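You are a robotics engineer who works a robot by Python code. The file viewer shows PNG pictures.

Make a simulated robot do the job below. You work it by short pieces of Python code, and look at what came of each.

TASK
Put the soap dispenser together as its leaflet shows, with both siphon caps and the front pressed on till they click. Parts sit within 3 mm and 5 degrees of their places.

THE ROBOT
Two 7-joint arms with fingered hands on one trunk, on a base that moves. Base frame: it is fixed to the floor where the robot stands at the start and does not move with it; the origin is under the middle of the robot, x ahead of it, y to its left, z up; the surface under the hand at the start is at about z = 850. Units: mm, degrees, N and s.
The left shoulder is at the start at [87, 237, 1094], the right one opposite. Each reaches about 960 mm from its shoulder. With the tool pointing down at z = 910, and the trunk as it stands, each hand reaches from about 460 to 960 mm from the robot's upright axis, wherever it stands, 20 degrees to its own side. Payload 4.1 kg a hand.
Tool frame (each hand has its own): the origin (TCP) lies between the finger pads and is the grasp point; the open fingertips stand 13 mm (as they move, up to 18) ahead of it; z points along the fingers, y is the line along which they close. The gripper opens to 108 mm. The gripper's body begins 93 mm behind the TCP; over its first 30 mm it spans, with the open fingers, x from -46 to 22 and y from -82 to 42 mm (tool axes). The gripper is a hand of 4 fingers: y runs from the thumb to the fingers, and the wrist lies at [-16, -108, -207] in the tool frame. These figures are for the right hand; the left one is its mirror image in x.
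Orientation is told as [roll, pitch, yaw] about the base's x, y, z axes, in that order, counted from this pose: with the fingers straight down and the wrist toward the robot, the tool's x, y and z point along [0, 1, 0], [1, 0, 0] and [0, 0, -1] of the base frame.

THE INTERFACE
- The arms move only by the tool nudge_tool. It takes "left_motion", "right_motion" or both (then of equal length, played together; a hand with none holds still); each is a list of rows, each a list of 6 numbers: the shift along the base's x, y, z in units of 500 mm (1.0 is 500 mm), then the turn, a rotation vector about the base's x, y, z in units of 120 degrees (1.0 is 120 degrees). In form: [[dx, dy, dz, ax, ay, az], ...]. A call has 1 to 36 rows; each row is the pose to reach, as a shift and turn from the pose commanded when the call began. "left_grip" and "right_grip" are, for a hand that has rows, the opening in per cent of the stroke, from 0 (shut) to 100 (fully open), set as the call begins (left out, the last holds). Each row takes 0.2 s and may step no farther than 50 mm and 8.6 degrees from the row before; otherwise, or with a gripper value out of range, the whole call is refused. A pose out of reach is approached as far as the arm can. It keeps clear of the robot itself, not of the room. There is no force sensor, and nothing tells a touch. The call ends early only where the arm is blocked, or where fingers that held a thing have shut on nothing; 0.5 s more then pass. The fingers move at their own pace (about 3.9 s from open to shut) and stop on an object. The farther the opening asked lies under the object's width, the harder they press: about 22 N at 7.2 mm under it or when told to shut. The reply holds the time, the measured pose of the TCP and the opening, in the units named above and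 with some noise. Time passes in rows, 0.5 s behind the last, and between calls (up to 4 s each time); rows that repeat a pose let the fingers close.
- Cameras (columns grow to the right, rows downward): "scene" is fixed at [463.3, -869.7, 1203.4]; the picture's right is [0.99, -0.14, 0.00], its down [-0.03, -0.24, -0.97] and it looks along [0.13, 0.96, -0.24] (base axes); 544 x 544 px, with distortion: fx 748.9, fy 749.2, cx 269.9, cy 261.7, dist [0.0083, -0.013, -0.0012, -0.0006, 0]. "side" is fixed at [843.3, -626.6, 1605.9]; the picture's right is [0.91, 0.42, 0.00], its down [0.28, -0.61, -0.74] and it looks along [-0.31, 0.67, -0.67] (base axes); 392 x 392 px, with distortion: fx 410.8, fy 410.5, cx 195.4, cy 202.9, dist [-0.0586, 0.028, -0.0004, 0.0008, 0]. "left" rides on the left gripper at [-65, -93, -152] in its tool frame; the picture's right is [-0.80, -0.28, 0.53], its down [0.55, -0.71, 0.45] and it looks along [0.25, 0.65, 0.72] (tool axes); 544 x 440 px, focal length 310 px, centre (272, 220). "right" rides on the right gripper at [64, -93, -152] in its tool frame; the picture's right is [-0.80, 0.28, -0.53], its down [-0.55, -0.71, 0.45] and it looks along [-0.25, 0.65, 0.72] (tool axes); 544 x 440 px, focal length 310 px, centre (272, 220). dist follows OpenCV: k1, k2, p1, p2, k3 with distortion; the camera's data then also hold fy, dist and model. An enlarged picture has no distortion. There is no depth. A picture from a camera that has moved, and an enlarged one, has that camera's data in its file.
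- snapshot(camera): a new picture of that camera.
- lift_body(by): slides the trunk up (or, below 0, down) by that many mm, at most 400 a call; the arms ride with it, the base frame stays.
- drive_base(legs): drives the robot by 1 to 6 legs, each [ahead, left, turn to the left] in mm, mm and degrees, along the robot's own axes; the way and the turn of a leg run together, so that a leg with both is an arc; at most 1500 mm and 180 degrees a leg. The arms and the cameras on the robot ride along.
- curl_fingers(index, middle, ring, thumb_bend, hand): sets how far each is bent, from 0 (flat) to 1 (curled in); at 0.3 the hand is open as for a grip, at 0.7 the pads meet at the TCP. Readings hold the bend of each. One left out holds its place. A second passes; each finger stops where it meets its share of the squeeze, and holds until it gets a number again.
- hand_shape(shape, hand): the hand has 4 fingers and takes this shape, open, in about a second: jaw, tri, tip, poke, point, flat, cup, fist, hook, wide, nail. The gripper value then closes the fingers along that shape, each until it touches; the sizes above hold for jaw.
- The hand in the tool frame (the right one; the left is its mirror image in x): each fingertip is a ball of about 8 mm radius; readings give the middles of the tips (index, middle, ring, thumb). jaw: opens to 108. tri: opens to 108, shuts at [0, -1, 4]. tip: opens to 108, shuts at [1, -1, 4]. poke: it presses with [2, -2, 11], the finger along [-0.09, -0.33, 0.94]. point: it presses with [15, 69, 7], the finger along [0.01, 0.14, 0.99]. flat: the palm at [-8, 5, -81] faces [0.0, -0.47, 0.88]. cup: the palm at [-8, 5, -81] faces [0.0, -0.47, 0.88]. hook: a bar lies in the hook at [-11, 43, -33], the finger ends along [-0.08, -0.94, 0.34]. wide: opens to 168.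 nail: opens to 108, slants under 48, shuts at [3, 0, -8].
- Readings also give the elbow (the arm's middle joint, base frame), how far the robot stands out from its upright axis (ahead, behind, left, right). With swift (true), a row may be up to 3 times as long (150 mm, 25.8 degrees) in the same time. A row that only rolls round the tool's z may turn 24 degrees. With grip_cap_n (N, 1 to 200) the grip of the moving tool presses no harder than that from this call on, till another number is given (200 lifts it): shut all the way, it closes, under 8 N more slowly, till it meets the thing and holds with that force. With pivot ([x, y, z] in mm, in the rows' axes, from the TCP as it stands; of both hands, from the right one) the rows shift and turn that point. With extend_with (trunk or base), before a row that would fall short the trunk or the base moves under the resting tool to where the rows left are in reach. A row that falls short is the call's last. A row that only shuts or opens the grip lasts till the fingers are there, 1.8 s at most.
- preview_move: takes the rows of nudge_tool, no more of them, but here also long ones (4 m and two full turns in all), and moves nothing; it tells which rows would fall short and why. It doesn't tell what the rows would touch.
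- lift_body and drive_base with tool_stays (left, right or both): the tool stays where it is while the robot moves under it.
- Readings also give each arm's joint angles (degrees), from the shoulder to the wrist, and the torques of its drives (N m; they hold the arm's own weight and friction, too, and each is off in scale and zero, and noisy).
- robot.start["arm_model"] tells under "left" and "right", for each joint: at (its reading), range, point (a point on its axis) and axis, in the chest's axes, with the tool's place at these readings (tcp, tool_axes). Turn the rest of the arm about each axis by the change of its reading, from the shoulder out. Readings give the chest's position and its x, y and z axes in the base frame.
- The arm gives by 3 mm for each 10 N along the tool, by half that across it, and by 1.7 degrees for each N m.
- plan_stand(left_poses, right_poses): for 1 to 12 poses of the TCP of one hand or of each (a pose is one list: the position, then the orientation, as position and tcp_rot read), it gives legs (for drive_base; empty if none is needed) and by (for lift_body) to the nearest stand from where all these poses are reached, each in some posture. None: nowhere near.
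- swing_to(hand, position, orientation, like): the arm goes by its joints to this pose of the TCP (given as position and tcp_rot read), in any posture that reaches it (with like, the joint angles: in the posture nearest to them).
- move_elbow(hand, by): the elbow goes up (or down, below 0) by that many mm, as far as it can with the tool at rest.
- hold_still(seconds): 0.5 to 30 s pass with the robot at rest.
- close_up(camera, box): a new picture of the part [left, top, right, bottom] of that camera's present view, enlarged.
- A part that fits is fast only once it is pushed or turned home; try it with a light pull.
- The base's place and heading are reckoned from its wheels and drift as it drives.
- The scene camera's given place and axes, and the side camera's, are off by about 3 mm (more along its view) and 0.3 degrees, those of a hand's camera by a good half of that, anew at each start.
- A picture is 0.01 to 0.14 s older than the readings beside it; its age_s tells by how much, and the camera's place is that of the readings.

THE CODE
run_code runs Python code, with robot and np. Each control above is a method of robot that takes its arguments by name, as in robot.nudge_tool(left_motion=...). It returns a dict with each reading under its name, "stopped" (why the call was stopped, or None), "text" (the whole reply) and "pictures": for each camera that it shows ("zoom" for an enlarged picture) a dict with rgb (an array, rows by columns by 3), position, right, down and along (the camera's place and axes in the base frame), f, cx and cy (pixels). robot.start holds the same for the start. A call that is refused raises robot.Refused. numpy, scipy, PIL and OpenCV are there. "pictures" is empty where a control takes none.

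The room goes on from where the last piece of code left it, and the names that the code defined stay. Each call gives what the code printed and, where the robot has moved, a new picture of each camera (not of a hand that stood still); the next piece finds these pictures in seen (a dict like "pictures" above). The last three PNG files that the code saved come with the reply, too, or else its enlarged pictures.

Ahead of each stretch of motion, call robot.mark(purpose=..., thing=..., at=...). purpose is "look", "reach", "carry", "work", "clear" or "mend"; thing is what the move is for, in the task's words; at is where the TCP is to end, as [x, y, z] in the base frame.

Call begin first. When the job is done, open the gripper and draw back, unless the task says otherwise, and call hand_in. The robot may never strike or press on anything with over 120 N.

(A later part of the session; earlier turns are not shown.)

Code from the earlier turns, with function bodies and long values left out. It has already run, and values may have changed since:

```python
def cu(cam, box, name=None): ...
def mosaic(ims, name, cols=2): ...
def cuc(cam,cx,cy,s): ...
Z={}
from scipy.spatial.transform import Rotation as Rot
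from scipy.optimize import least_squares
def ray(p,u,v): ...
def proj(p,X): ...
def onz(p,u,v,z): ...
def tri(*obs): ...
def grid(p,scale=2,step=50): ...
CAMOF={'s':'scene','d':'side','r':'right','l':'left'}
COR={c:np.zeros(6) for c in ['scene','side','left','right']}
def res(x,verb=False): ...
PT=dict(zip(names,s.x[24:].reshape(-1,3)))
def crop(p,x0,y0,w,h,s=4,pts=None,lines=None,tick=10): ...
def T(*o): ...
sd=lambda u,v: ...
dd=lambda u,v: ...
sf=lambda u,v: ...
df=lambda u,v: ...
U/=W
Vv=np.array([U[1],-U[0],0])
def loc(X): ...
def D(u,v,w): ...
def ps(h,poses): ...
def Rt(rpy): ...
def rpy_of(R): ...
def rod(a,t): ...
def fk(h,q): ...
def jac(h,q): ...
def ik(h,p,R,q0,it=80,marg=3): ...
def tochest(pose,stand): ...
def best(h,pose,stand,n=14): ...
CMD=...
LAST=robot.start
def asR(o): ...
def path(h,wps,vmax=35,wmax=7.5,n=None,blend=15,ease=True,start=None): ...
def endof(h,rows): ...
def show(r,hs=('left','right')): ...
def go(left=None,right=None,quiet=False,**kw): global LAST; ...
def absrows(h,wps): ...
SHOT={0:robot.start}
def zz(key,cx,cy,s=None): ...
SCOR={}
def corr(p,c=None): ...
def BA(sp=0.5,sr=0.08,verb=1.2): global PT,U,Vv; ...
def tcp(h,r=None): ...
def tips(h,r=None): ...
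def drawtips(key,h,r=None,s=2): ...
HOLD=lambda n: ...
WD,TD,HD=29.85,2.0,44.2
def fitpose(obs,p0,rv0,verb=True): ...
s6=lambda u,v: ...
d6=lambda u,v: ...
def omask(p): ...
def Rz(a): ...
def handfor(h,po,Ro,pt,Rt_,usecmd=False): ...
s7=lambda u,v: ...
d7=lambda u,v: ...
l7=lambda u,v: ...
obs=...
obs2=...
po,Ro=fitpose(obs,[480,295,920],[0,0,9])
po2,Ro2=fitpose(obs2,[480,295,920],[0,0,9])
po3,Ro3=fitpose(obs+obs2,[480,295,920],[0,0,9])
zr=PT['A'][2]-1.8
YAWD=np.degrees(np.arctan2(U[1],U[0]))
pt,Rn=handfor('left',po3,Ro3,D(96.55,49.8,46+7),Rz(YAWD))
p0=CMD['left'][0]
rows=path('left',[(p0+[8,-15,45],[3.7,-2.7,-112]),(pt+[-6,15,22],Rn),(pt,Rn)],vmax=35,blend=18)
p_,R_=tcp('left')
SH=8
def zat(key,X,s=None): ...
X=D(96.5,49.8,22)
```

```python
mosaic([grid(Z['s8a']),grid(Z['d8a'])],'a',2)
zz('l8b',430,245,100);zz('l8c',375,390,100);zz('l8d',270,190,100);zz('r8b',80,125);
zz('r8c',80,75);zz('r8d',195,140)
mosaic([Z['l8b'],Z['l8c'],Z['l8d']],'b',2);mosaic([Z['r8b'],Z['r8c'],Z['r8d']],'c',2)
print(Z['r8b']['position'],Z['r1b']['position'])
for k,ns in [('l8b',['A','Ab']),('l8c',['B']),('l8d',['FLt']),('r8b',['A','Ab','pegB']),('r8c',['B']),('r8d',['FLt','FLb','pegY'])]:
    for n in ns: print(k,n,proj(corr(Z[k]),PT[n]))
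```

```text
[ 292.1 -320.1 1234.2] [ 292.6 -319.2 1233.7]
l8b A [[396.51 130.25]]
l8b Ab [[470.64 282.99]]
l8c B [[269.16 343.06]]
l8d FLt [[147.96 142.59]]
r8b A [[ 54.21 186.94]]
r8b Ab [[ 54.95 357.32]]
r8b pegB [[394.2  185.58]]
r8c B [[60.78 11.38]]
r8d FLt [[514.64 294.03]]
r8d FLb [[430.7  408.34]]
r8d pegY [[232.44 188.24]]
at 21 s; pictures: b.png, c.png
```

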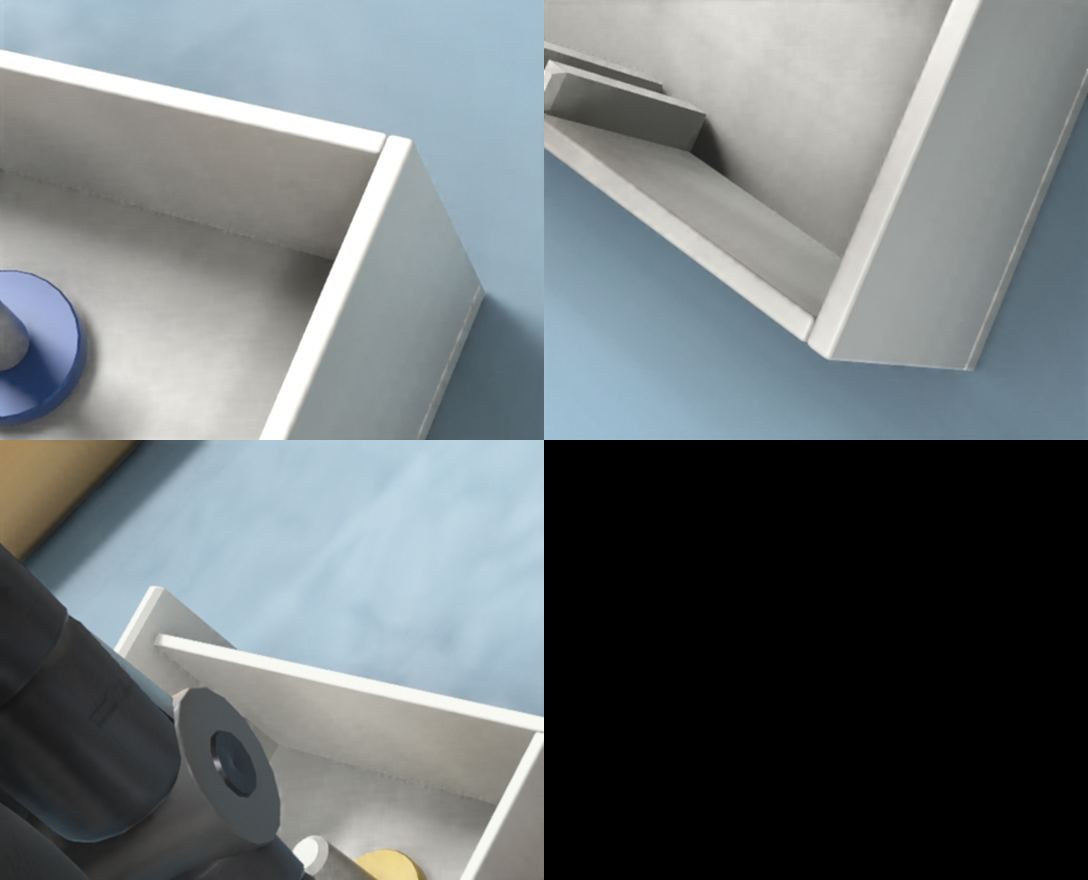

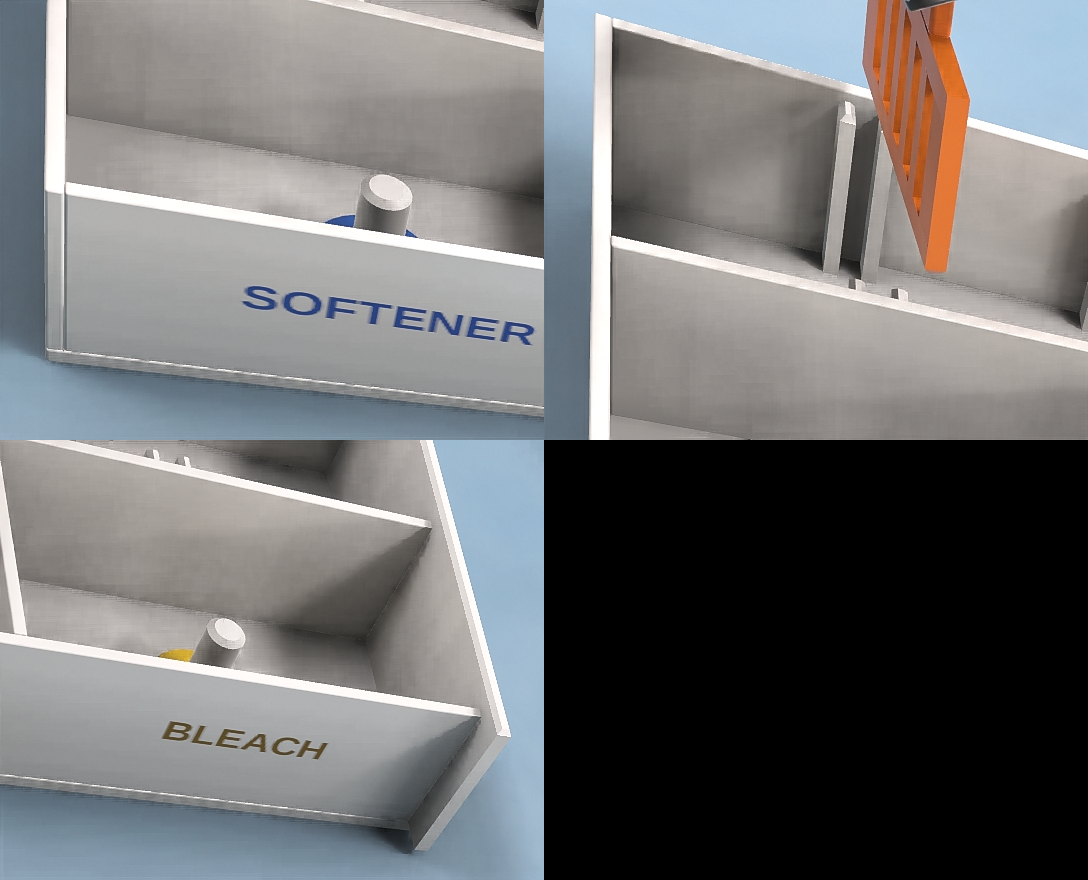

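View /workdir/runs/start0/a.png

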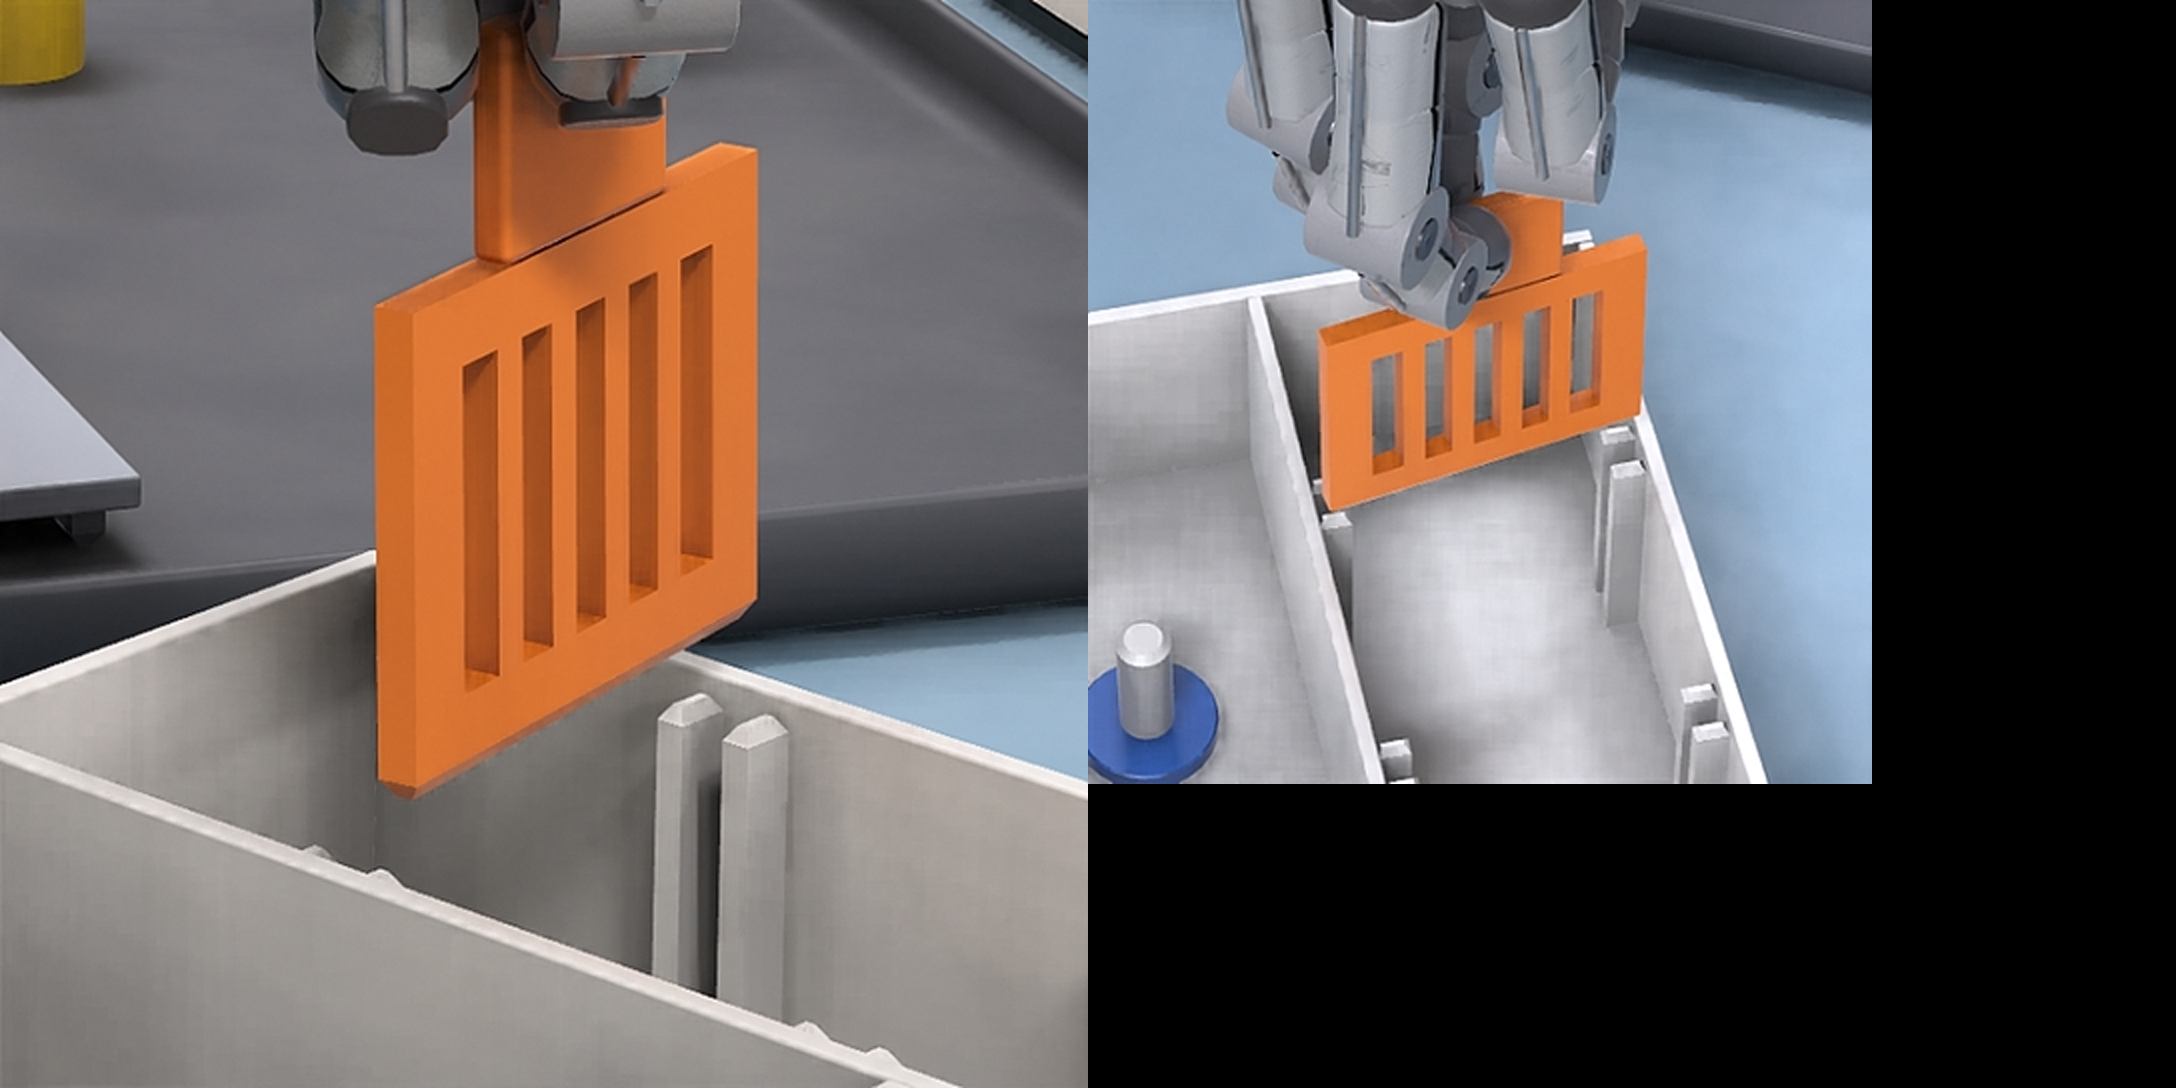

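```python
def reg(obs,sp=1.5,sr=0.3):
    k0=obs[0][1];cam,sh=Z[k0]['cam'],Z[k0]['shot']
    def f(x): return np.r_[np.concatenate([proj(corr(Z[k],COR[cam]+x),PT[n] if isinstance(n,str) else n)[0]-[u,v] for n,k,u,v in obs]),x/([sp]*3+[sr]*3)]
    s=least_squares(f,np.zeros(6));SCOR[(cam,sh)]=s.x;print('reg',cam,sh,s.x,'res',s.fun[:-6].round(1))
reg([('A','l8b',412,139),('Ab','l8b',485,292),('B','l8c',285,360),(D(129.45,0,-51.6),'l8c',431,371),('FLt','l8d',149,147),('pegY','l8d',311,415)])
reg([('A','r8b',46,191),('Ab','r8b',47,360),('pegB','r8b',387,188),('B','r8c',52,14),('FLt','r8d',510,297),('FLb','r8d',425,412),('pegY','r8d',227,191)])
h2=lambda k,u,v,ox=0:(k,(u-ox)/2-.25,v/2-.25)
obs=[((-WD,-TD,0),*h2('s8a',413,316)),((-WD,TD,0),*h2('s8a',374,308)),((WD,-TD,0),*h2('s8a',758,149)),((WD,TD,0),*h2('s8a',721,142)),((-WD,-TD,-HD),*h2('s8a',417,787)),((-WD,TD,-HD),*h2('s8a',378,777)),((WD,-TD,-HD),*h2('s8a',757,598)),
((-WD,-TD,0),*h2('d8a',1329,346,1088)),((WD,-TD,0),*h2('d8a',1647,248,1088)),((-WD,-TD,-HD),*h2('d8a',1332,512,1088)),((WD,-TD,-HD),*h2('d8a',1640,413,1088))]
obsl=[((-WD,-TD,0),*h2('l8a',448,32)),((-WD,TD,0),*h2('l8a',486,39)),((-WD,TD,-HD),*h2('l8a',693,192)),((WD,TD,-HD),*h2('l8a',512,767)),((WD,TD,0),*h2('l8a',255,701)),((WD,-TD,0),*h2('l8a',219,682))]
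obsr=[((-WD,-TD,0),*h2('r8a',696,422)),((-WD,TD,0),*h2('r8a',650,415)),((-WD,TD,-HD),*h2('r8a',606,758)),((-WD,-TD,-HD),*h2('r8a',649,762)),((WD,TD,-HD),*h2('r8a',481,349))]
fitpose(obs,[627,-122,955],[0,0,45]);fitpose(obsl,[627,-122,955],[0,0,45])
po,Ro=fitpose(obs+obsl+obsr,[627,-122,955],[0,0,45])
print(loc(po),loc(po+Ro@[-WD,0,-46]),loc(po+Ro@[WD,0,-46]))
print('tips in part',(tips('left')-po)@Ro)
```

```text
reg left 8 [-0.95 -1.83  1.09 -0.11 -0.07  0.14] res [ 0.1  0.6  0.1 -1.2  0.2  0.1  0.1 -0.1  4.2  0.2 -4.9  0.3]
reg right 8 [ 0.02 -0.47  0.2   0.04  0.15  0.04] res [-0.1 -0.7 -0.3  0.8  0.2  0.7  0.5 -0.4 -0.6  0.   0.5 -0.7 -0.2  0.2]
pose [ 628.92 -124.84  956.26   -1.32   -0.08   46.48] res [ 0.1 -0.9  0.5 -0.6  0.  -0.2 -0.  -0.  -0.4  0.7  0.2  1.3 -0.1  0.  -1.1  0.1  0.7 -0.3 -0.6 -0.5  0.9 -0.2]
pose [ 629.37 -125.92  955.56   -1.41   -0.26   46.43] res [ 0.7  0.4 -0.7  0.6  0.2 -1.5 -0.5  1.2 -0.1 -0.7  0.4  0. ]
pose [ 628.87 -125.22  956.58   -1.45   -0.11   46.3 ] res [-0.1 -1.9  0.2 -1.6  0.7 -1.3  0.7 -1.  -0.1 -0.1  0.5  0.5  1.1 -0.8 -1.9  0.1  0.3  0.  -1.1 -0.3  0.7  0.3  1.2 -0.2 -0.2  0.2  1.3 -2.   0.1
  2.3 -0.4  1.1  0.   1.7  0.4  1.   0.8  0.7  0.3  2.7 -0.3  3.1 -0.3  0.1]
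[95.83 53.03 53.74] [66.63 58.88  7.7 ] [125.58  49.46   7.81]
tips in part [[-16.21   7.81  17.84]
 [ -3.76  -7.72  18.86]
 [ 15.28  -7.48  93.49]
 [ -3.7    7.8   18.81]]
at 21 s; pictures: none, as the robot has not moved
```

```python
po,Ro=fitpose(obs,[627,-122,955],[0,0,45],False)
pt,Rn=handfor('left',po,Ro,D(96.5,49.75,46+1.5),Rz(YAWD),usecmd=True);print(pt,rpy_of(Rn))
r=go(path('left',[(pt,Rn)],n=3))
SH=9;SHOT[9]=LAST
X=D(96.5,49.8,18)
zat('s9a',X,92);zat('d9a',X);zat('r9a',X);zat('l9a',D(96.5,49.8,5),130)
mosaic([grid(Z['s9a'])[:,200:950],grid(Z['d9a'],3)[100:1100,250:1000]],'a',2);mosaic([Z['l9a'],Z['r9a']],'b',2)
```

```text
[ 617.56 -123.39  974.02] [  2.81  -2.44 -97.93]
t 22.2 stopped None base [-0.5, 2.0, -0.1] chest [3.4, -3.0, 1087.1]
left [617.5, -123.3, 973.9] [2.6, -2.6, -97.6] cmd [ 617.56 -123.39  974.02] [  2.81  -2.44 -97.93] open 0.0 tri
   tips [[-9.6, 3.7, 4.2], [10.2, 5.9, 4.2], [27.0, -4.8, -70.2], [-0.7, -5.1, 3.3]] bend [0.71, 0.7, 1.0, 0.71]
   q [76.2, 21.2, -42.1, 90.1, 88.4, -80.8, -21.0] tau [25.06, 5.61, 10.05, 2.39, -0.48, 0.83, -0.11] elbow [468.0, 262.4, 1035.2]
at 22 s; pictures: scene, left, side, a.png, b.png
```

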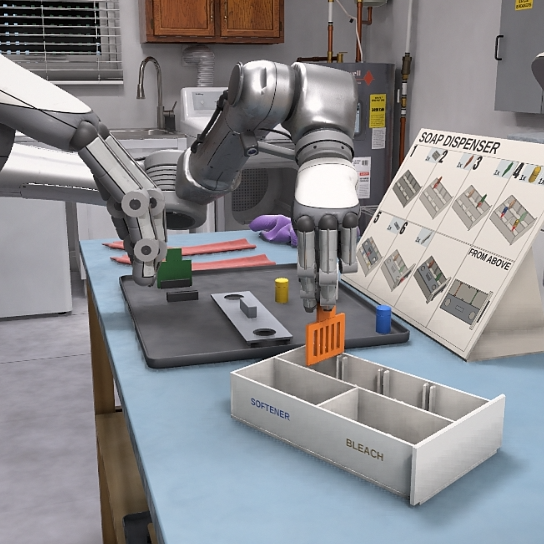

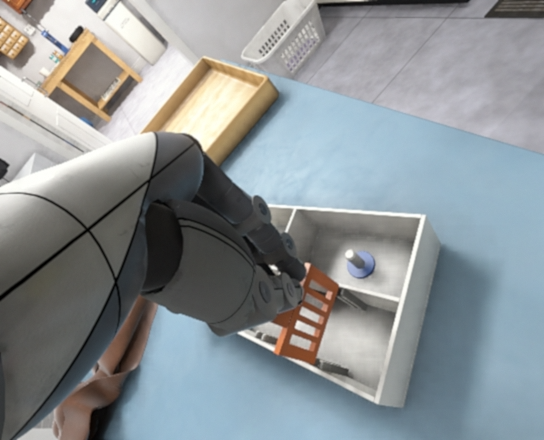

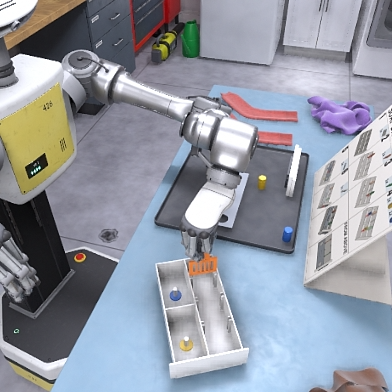

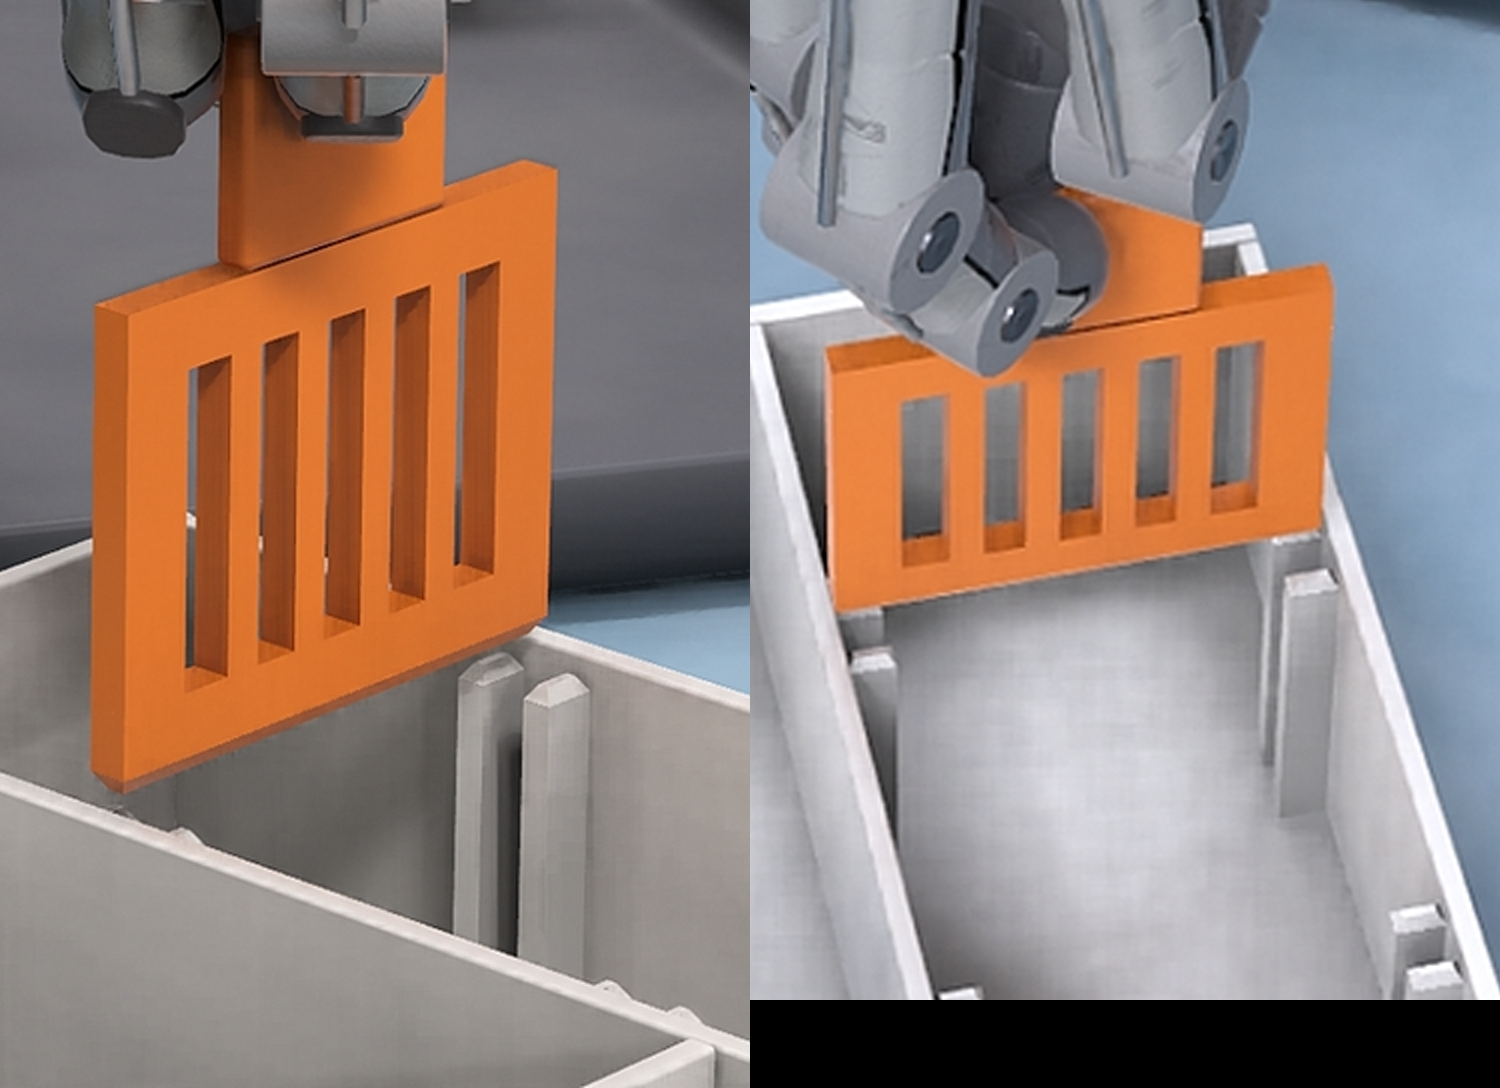

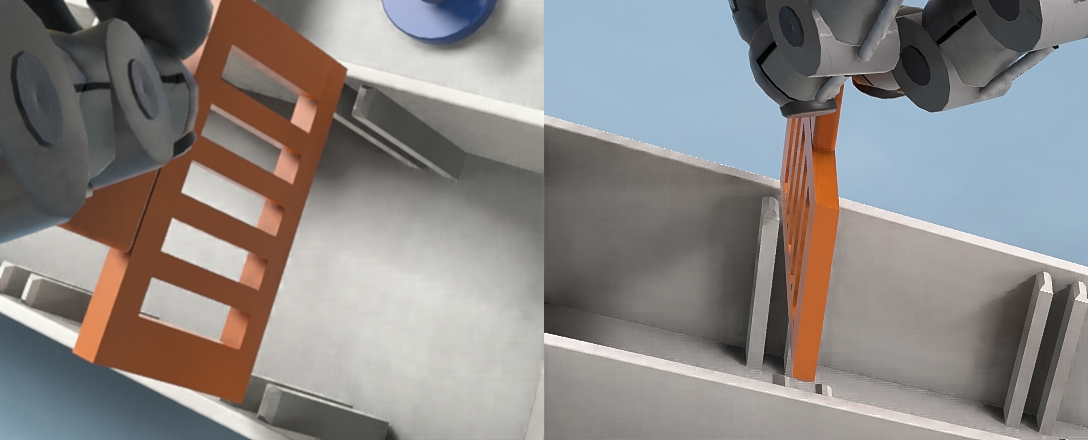

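```python
s9=lambda u,v:('s9a',(u+200)/2-.25,v/2-.25)
d9=lambda u,v:('d9a',(u-750+250)/3-.33,(v+100)/3-.33)
obs=[((-WD,-TD,0),*s9(129,315)),((-WD,TD,0),*s9(95,304)),((WD,-TD,0),*s9(558,169)),((WD,TD,0),*s9(523,159)),((-WD,-TD,-HD),*s9(125,783)),((-WD,TD,-HD),*s9(91,769)),((WD,-TD,-HD),*s9(548,615)),
((-WD,-TD,0),*d9(831,375)),((WD,-TD,0),*d9(1334,289)),((-WD,-TD,-HD),*d9(836,614)),((WD,-TD,-HD),*d9(1321,529))]
po,Ro=fitpose(obs,[627,-122,955],[0,0,37])
print(loc(po),loc(po+Ro@[-WD,0,-46]),loc(po+Ro@[WD,0,-46]))
print('rib',loc(T(s9(497,655),d9(1296,535))[0]),loc(T(s9(562,676),d9(1308,573))[0]),loc(T(s9(182,829),d9(871,652))[0]))
```

```text
pose [ 625.79 -122.24  950.74   -0.21    0.03   37.55] res [-0.  -0.4  0.2  0.1 -0.2 -0.4  0.7  0.  -0.3 -0.2  0.1  1.1 -0.1  0.2 -0.1 -0.3  0.2 -0.5 -0.6  0.1  0.  -0.4]
[95.18 48.79 47.9 ] [65.31 49.13  1.92] [125.01  48.79   1.89]
rib [122.73  47.13  -0.95] [122.9   54.06  -0.74] [69.21 54.4  -0.75]
at 22 s; pictures: none, as the robot has not moved
```

```python
p0=CMD['left'][0];dl=1.0*U+1.05*Vv
r=go(path('left',[(p0+dl+[0,0,-0.5],None),(p0+dl+[0,0,-12],None)],vmax=3.5,blend=0))
SH=10;SHOT[10]=LAST
X=D(96.5,49.8,10)
zat('s10a',X,92);zat('d10a',X);zat('r10a',X);zat('l10a',D(96.5,49.8,5),150)
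mosaic([Z['s10a'],Z['d10a'],Z['l10a'],Z['r10a']],'b',2)
```

```text
t 23.9 stopped None base [-0.5, 2.0, -0.1] chest [3.4, -3.0, 1087.1]
left [618.6, -122.6, 961.5] [2.6, -2.6, -97.6] cmd [ 618.99 -123.62  962.02] [  2.81  -2.44 -97.93] open 0.0 tri
   tips [[-9.6, 3.7, 4.2], [10.2, 5.9, 4.2], [27.0, -4.8, -70.2], [-0.7, -5.1, 3.3]] bend [0.71, 0.7, 1.0, 0.7]
   q [75.1, 21.0, -42.7, 90.0, 87.7, -80.1, -21.7] tau [26.18, 4.23, 10.71, 2.51, -0.43, 0.7, -0.06] elbow [469.4, 262.2, 1029.9]
at 24 s; pictures: scene, left, side, b.png
```

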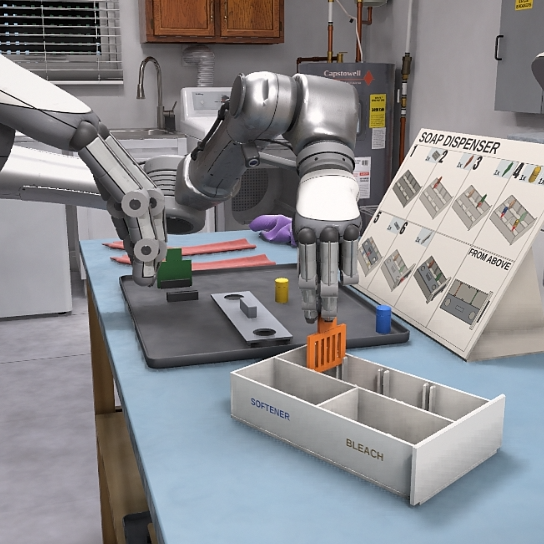

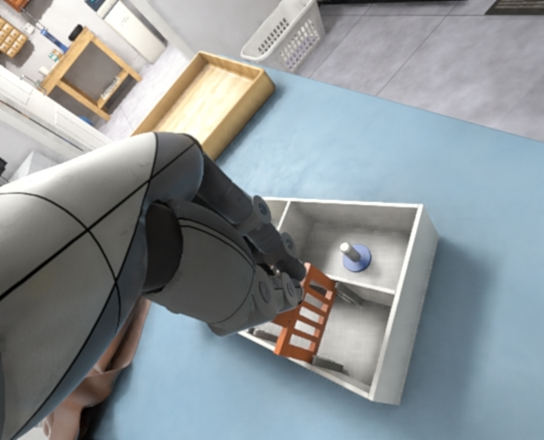

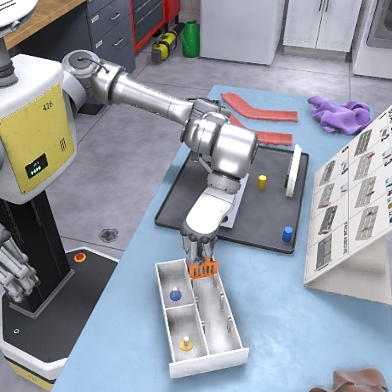

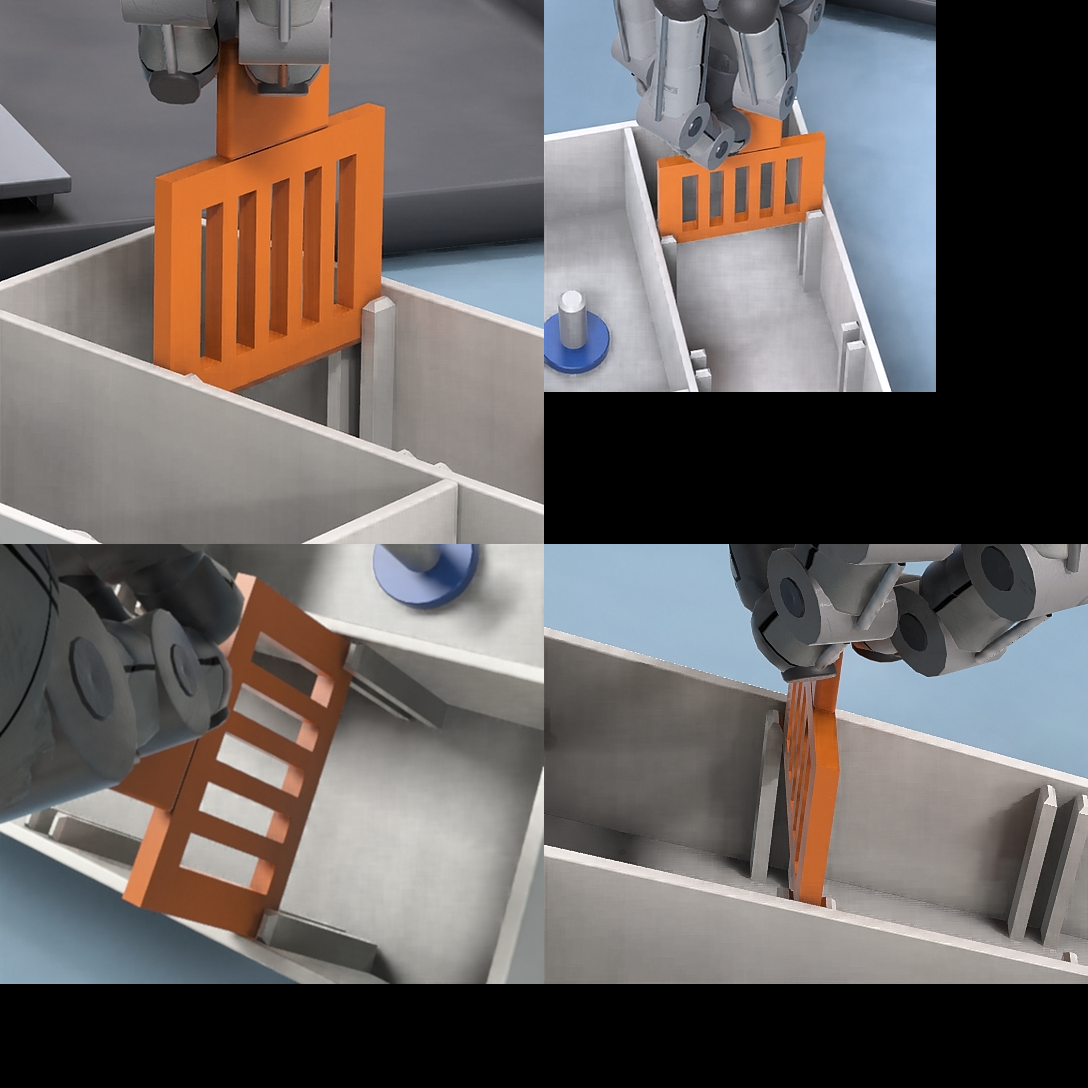

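```python
p0=CMD['left'][0]
r=go(path('left',[(p0+[0,0,-39],None)],vmax=9))
SH=11;SHOT[11]=LAST
X=D(96.5,49.8,-5)
zat('s11a',X,92);zat('d11a',X);zat('r11a',X);zat('l11a',D(96.5,49.8,-25),150)
mosaic([Z['s11a'],Z['d11a'],Z['l11a'],Z['r11a']],'b',2)
```

```text
t 25.8 stopped None base [-0.5, 2.0, -0.1] chest [2.9, -2.9, 1087.1]
left [617.4, -121.8, 924.3] [2.7, -2.4, -97.7] cmd [ 618.99 -123.62  923.02] [  2.81  -2.44 -97.93] open 0.0 tri
   tips [[-9.6, 3.7, 4.2], [10.2, 5.9, 4.2], [27.0, -4.8, -70.2], [-0.7, -5.1, 3.3]] bend [0.71, 0.71, 1.0, 0.7]
   q [71.8, 20.6, -44.4, 90.8, 85.3, -78.0, -23.0] tau [24.41, 4.68, 9.15, 2.24, -0.41, 0.44, -0.17] elbow [460.5, 265.1, 1006.9]
at 26 s; pictures: scene, left, side, b.png
```

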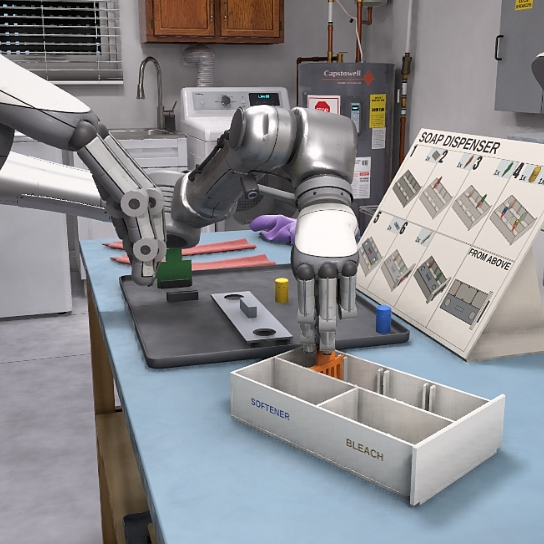

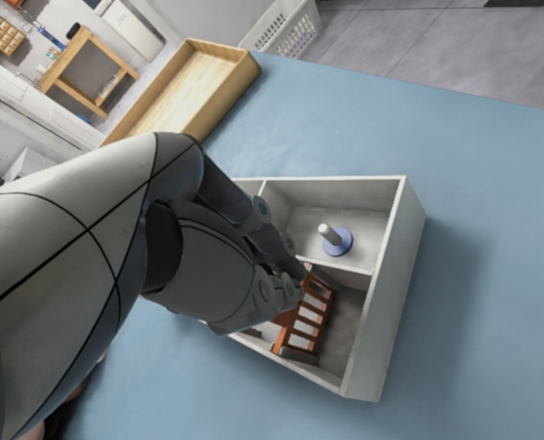

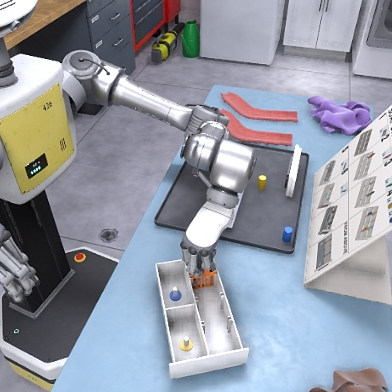

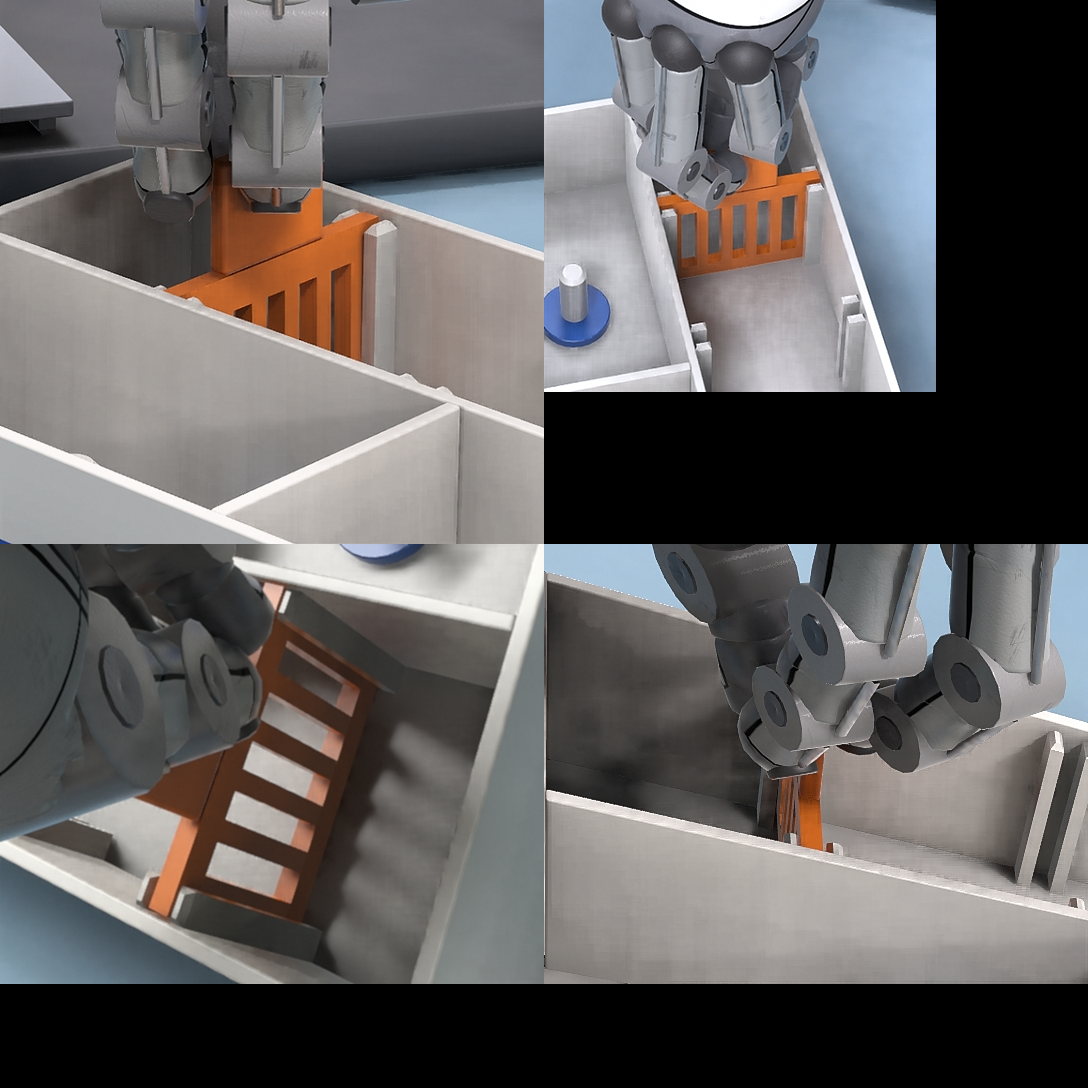

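```python
p0=CMD['left'][0]
robot.mark(purpose='clear',thing='orange divider',at=[619,-124,924])
r=go(HOLD(1),left_grip=22,quiet=True)
robot.mark(purpose='reach',thing='green divider',at=[468,374.6,916])
g=np.array([468.2,374.6,916])
rows=path('left',[(p0+[0,0,50],None),(g+[0,0,62],[0,0,-81]),(g,None)],vmax=42,blend=14)
print((np.array(rows)[:,:3]*500+p0).round())
r=go(rows)
SH=12;SHOT[12]=LAST
X=g+[0,0,-15]
zat('s12a',X,92);zat('d12a',X);zat('l12a',X,120);zat('s12b',D(96.5,49.8,-5),92)
mosaic([drawtips('s12a','left')[150:900,200:900],drawtips('d12a','left',s=4)[400:1150,400:1150]],'a',2);mosaic([Z['l12a'],Z['s12b']],'b',2)
```

```text
[[ 619. -124.  937.]
 [ 618. -121.  963.]
 [ 610.  -94.  973.]
 [ 599.  -56.  974.]
 [ 587.  -19.  974.]
 [ 576.   19.  974.]
 [ 565.   56.  975.]
 [ 553.   94.  975.]
 [ 542.  131.  976.]
 [ 531.  169.  976.]
 [ 519.  206.  976.]
 [ 508.  244.  977.]
 [ 496.  281.  977.]
 [ 485.  319.  977.]
 [ 474.  356.  977.]
 [ 468.  374.  957.]
 [ 468.  375.  930.]
 [ 468.  375.  916.]]
t 32.1 stopped None base [-0.5, 2.0, -0.1] chest [2.8, -0.0, 1085.0]
left [468.7, 376.1, 915.6] [0.1, 0.3, -81.2] cmd [468.2 374.6 916. ] [  0.   0. -81.] open 26.0 tri
   tips [[-9.8, 19.1, 3.6], [9.9, 19.8, 4.4], [27.1, -8.1, -59.2], [0.5, -20.1, 2.6]] bend [0.61, 0.61, 0.95, 0.61]
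   q [16.9, 77.8, 2.8, 121.5, 114.6, -83.8, -39.7] tau [12.44, 15.34, 10.09, 0.29, -0.22, 0.63, -0.1] elbow [158.5, 607.8, 1024.9]
at 32 s; pictures: scene, left, side, a.png, b.png
```

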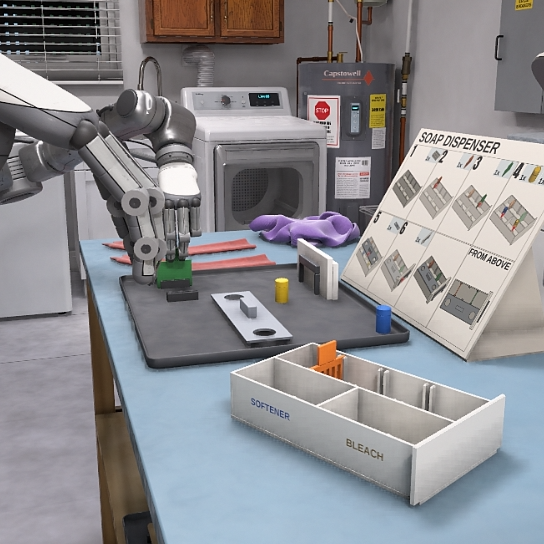

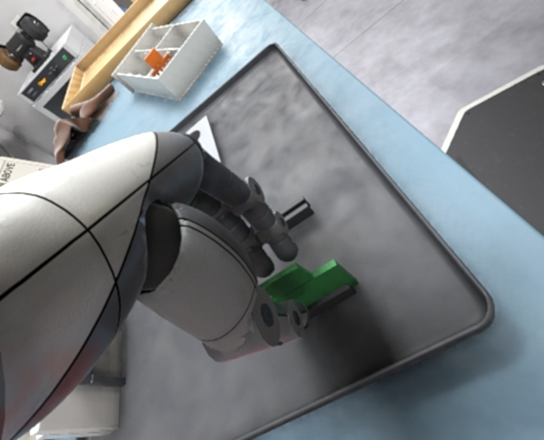

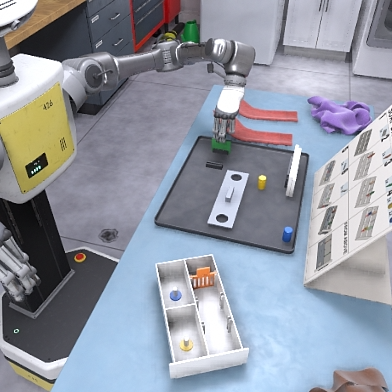

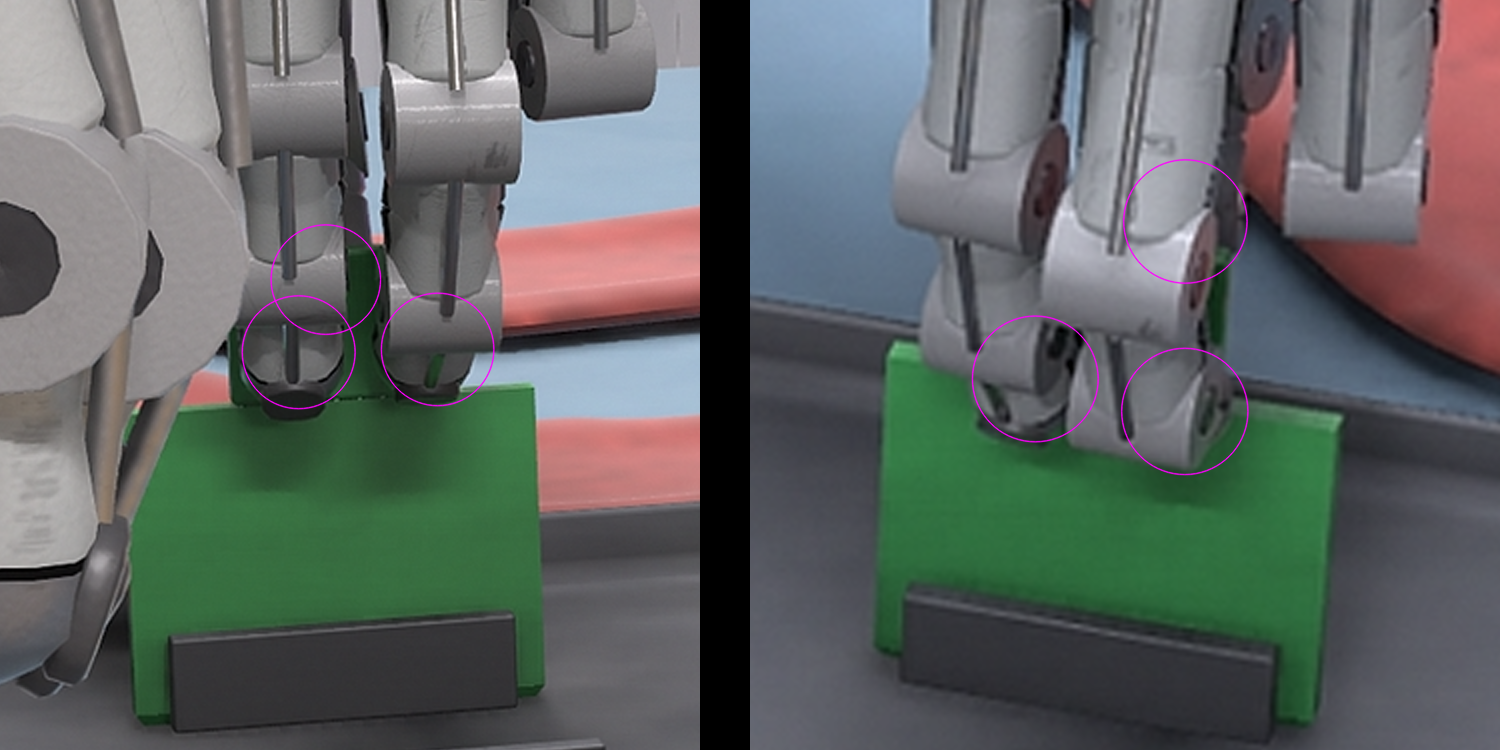

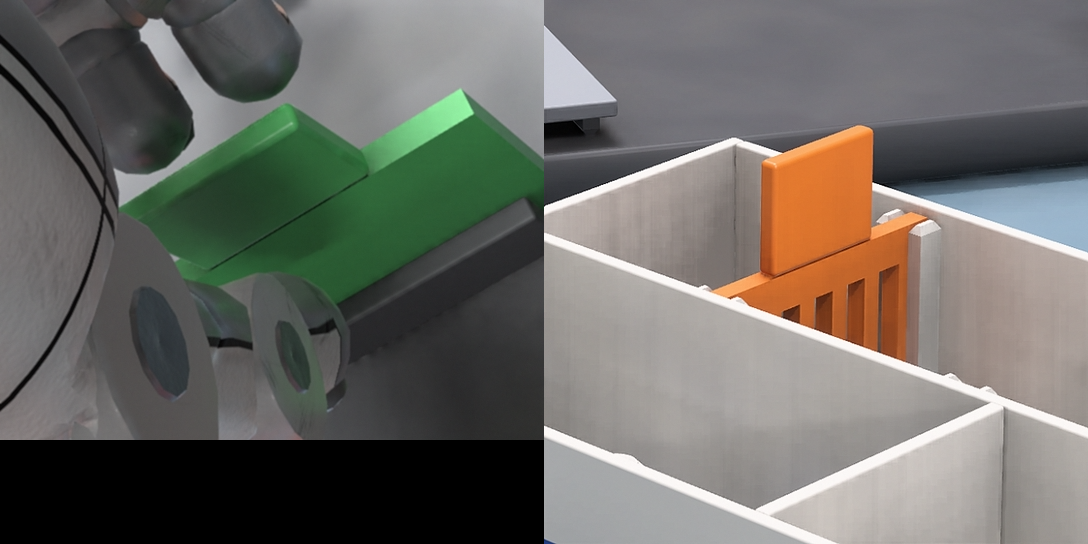

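```python
print(onz(corr(Z['l12a']),461,88,900.3),PT['g_shL'])
r=go(HOLD(1),left_grip=0,grip_cap_n=4)
SH=13;SHOT[13]=LAST
zat('s13a',X,92);zat('d13a',X);zat('l13a',X,120)
mosaic([drawtips('s13a','left')[150:900,200:900],drawtips('d13a','left',s=4)[400:1150,400:1150]],'a',2);mosaic([Z['l13a']],'b',1)
```

```text
[437.1 367.3 900.3] [436.66 368.5  900.26]
t 34.0 stopped None base [-0.5, 2.0, -0.1] chest [2.8, -0.1, 1085.0]
left [468.8, 376.2, 915.3] [0.2, 0.2, -81.2] cmd [468.2 374.6 916. ] [  0.   0. -81.] open 3.4 tri
   tips [[-9.0, 8.0, 3.8], [8.8, 6.6, 3.4], [26.8, -6.6, -63.9], [-1.1, -10.4, 3.4]] bend [0.7, 0.7, 0.97, 0.68]
   q [16.8, 77.8, 2.8, 121.5, 114.5, -83.8, -39.8] tau [12.04, 15.16, 9.98, 0.19, -0.17, 0.51, -0.19] elbow [158.5, 607.8, 1024.9]
at 34 s; pictures: scene, left, side, a.png, b.png
```

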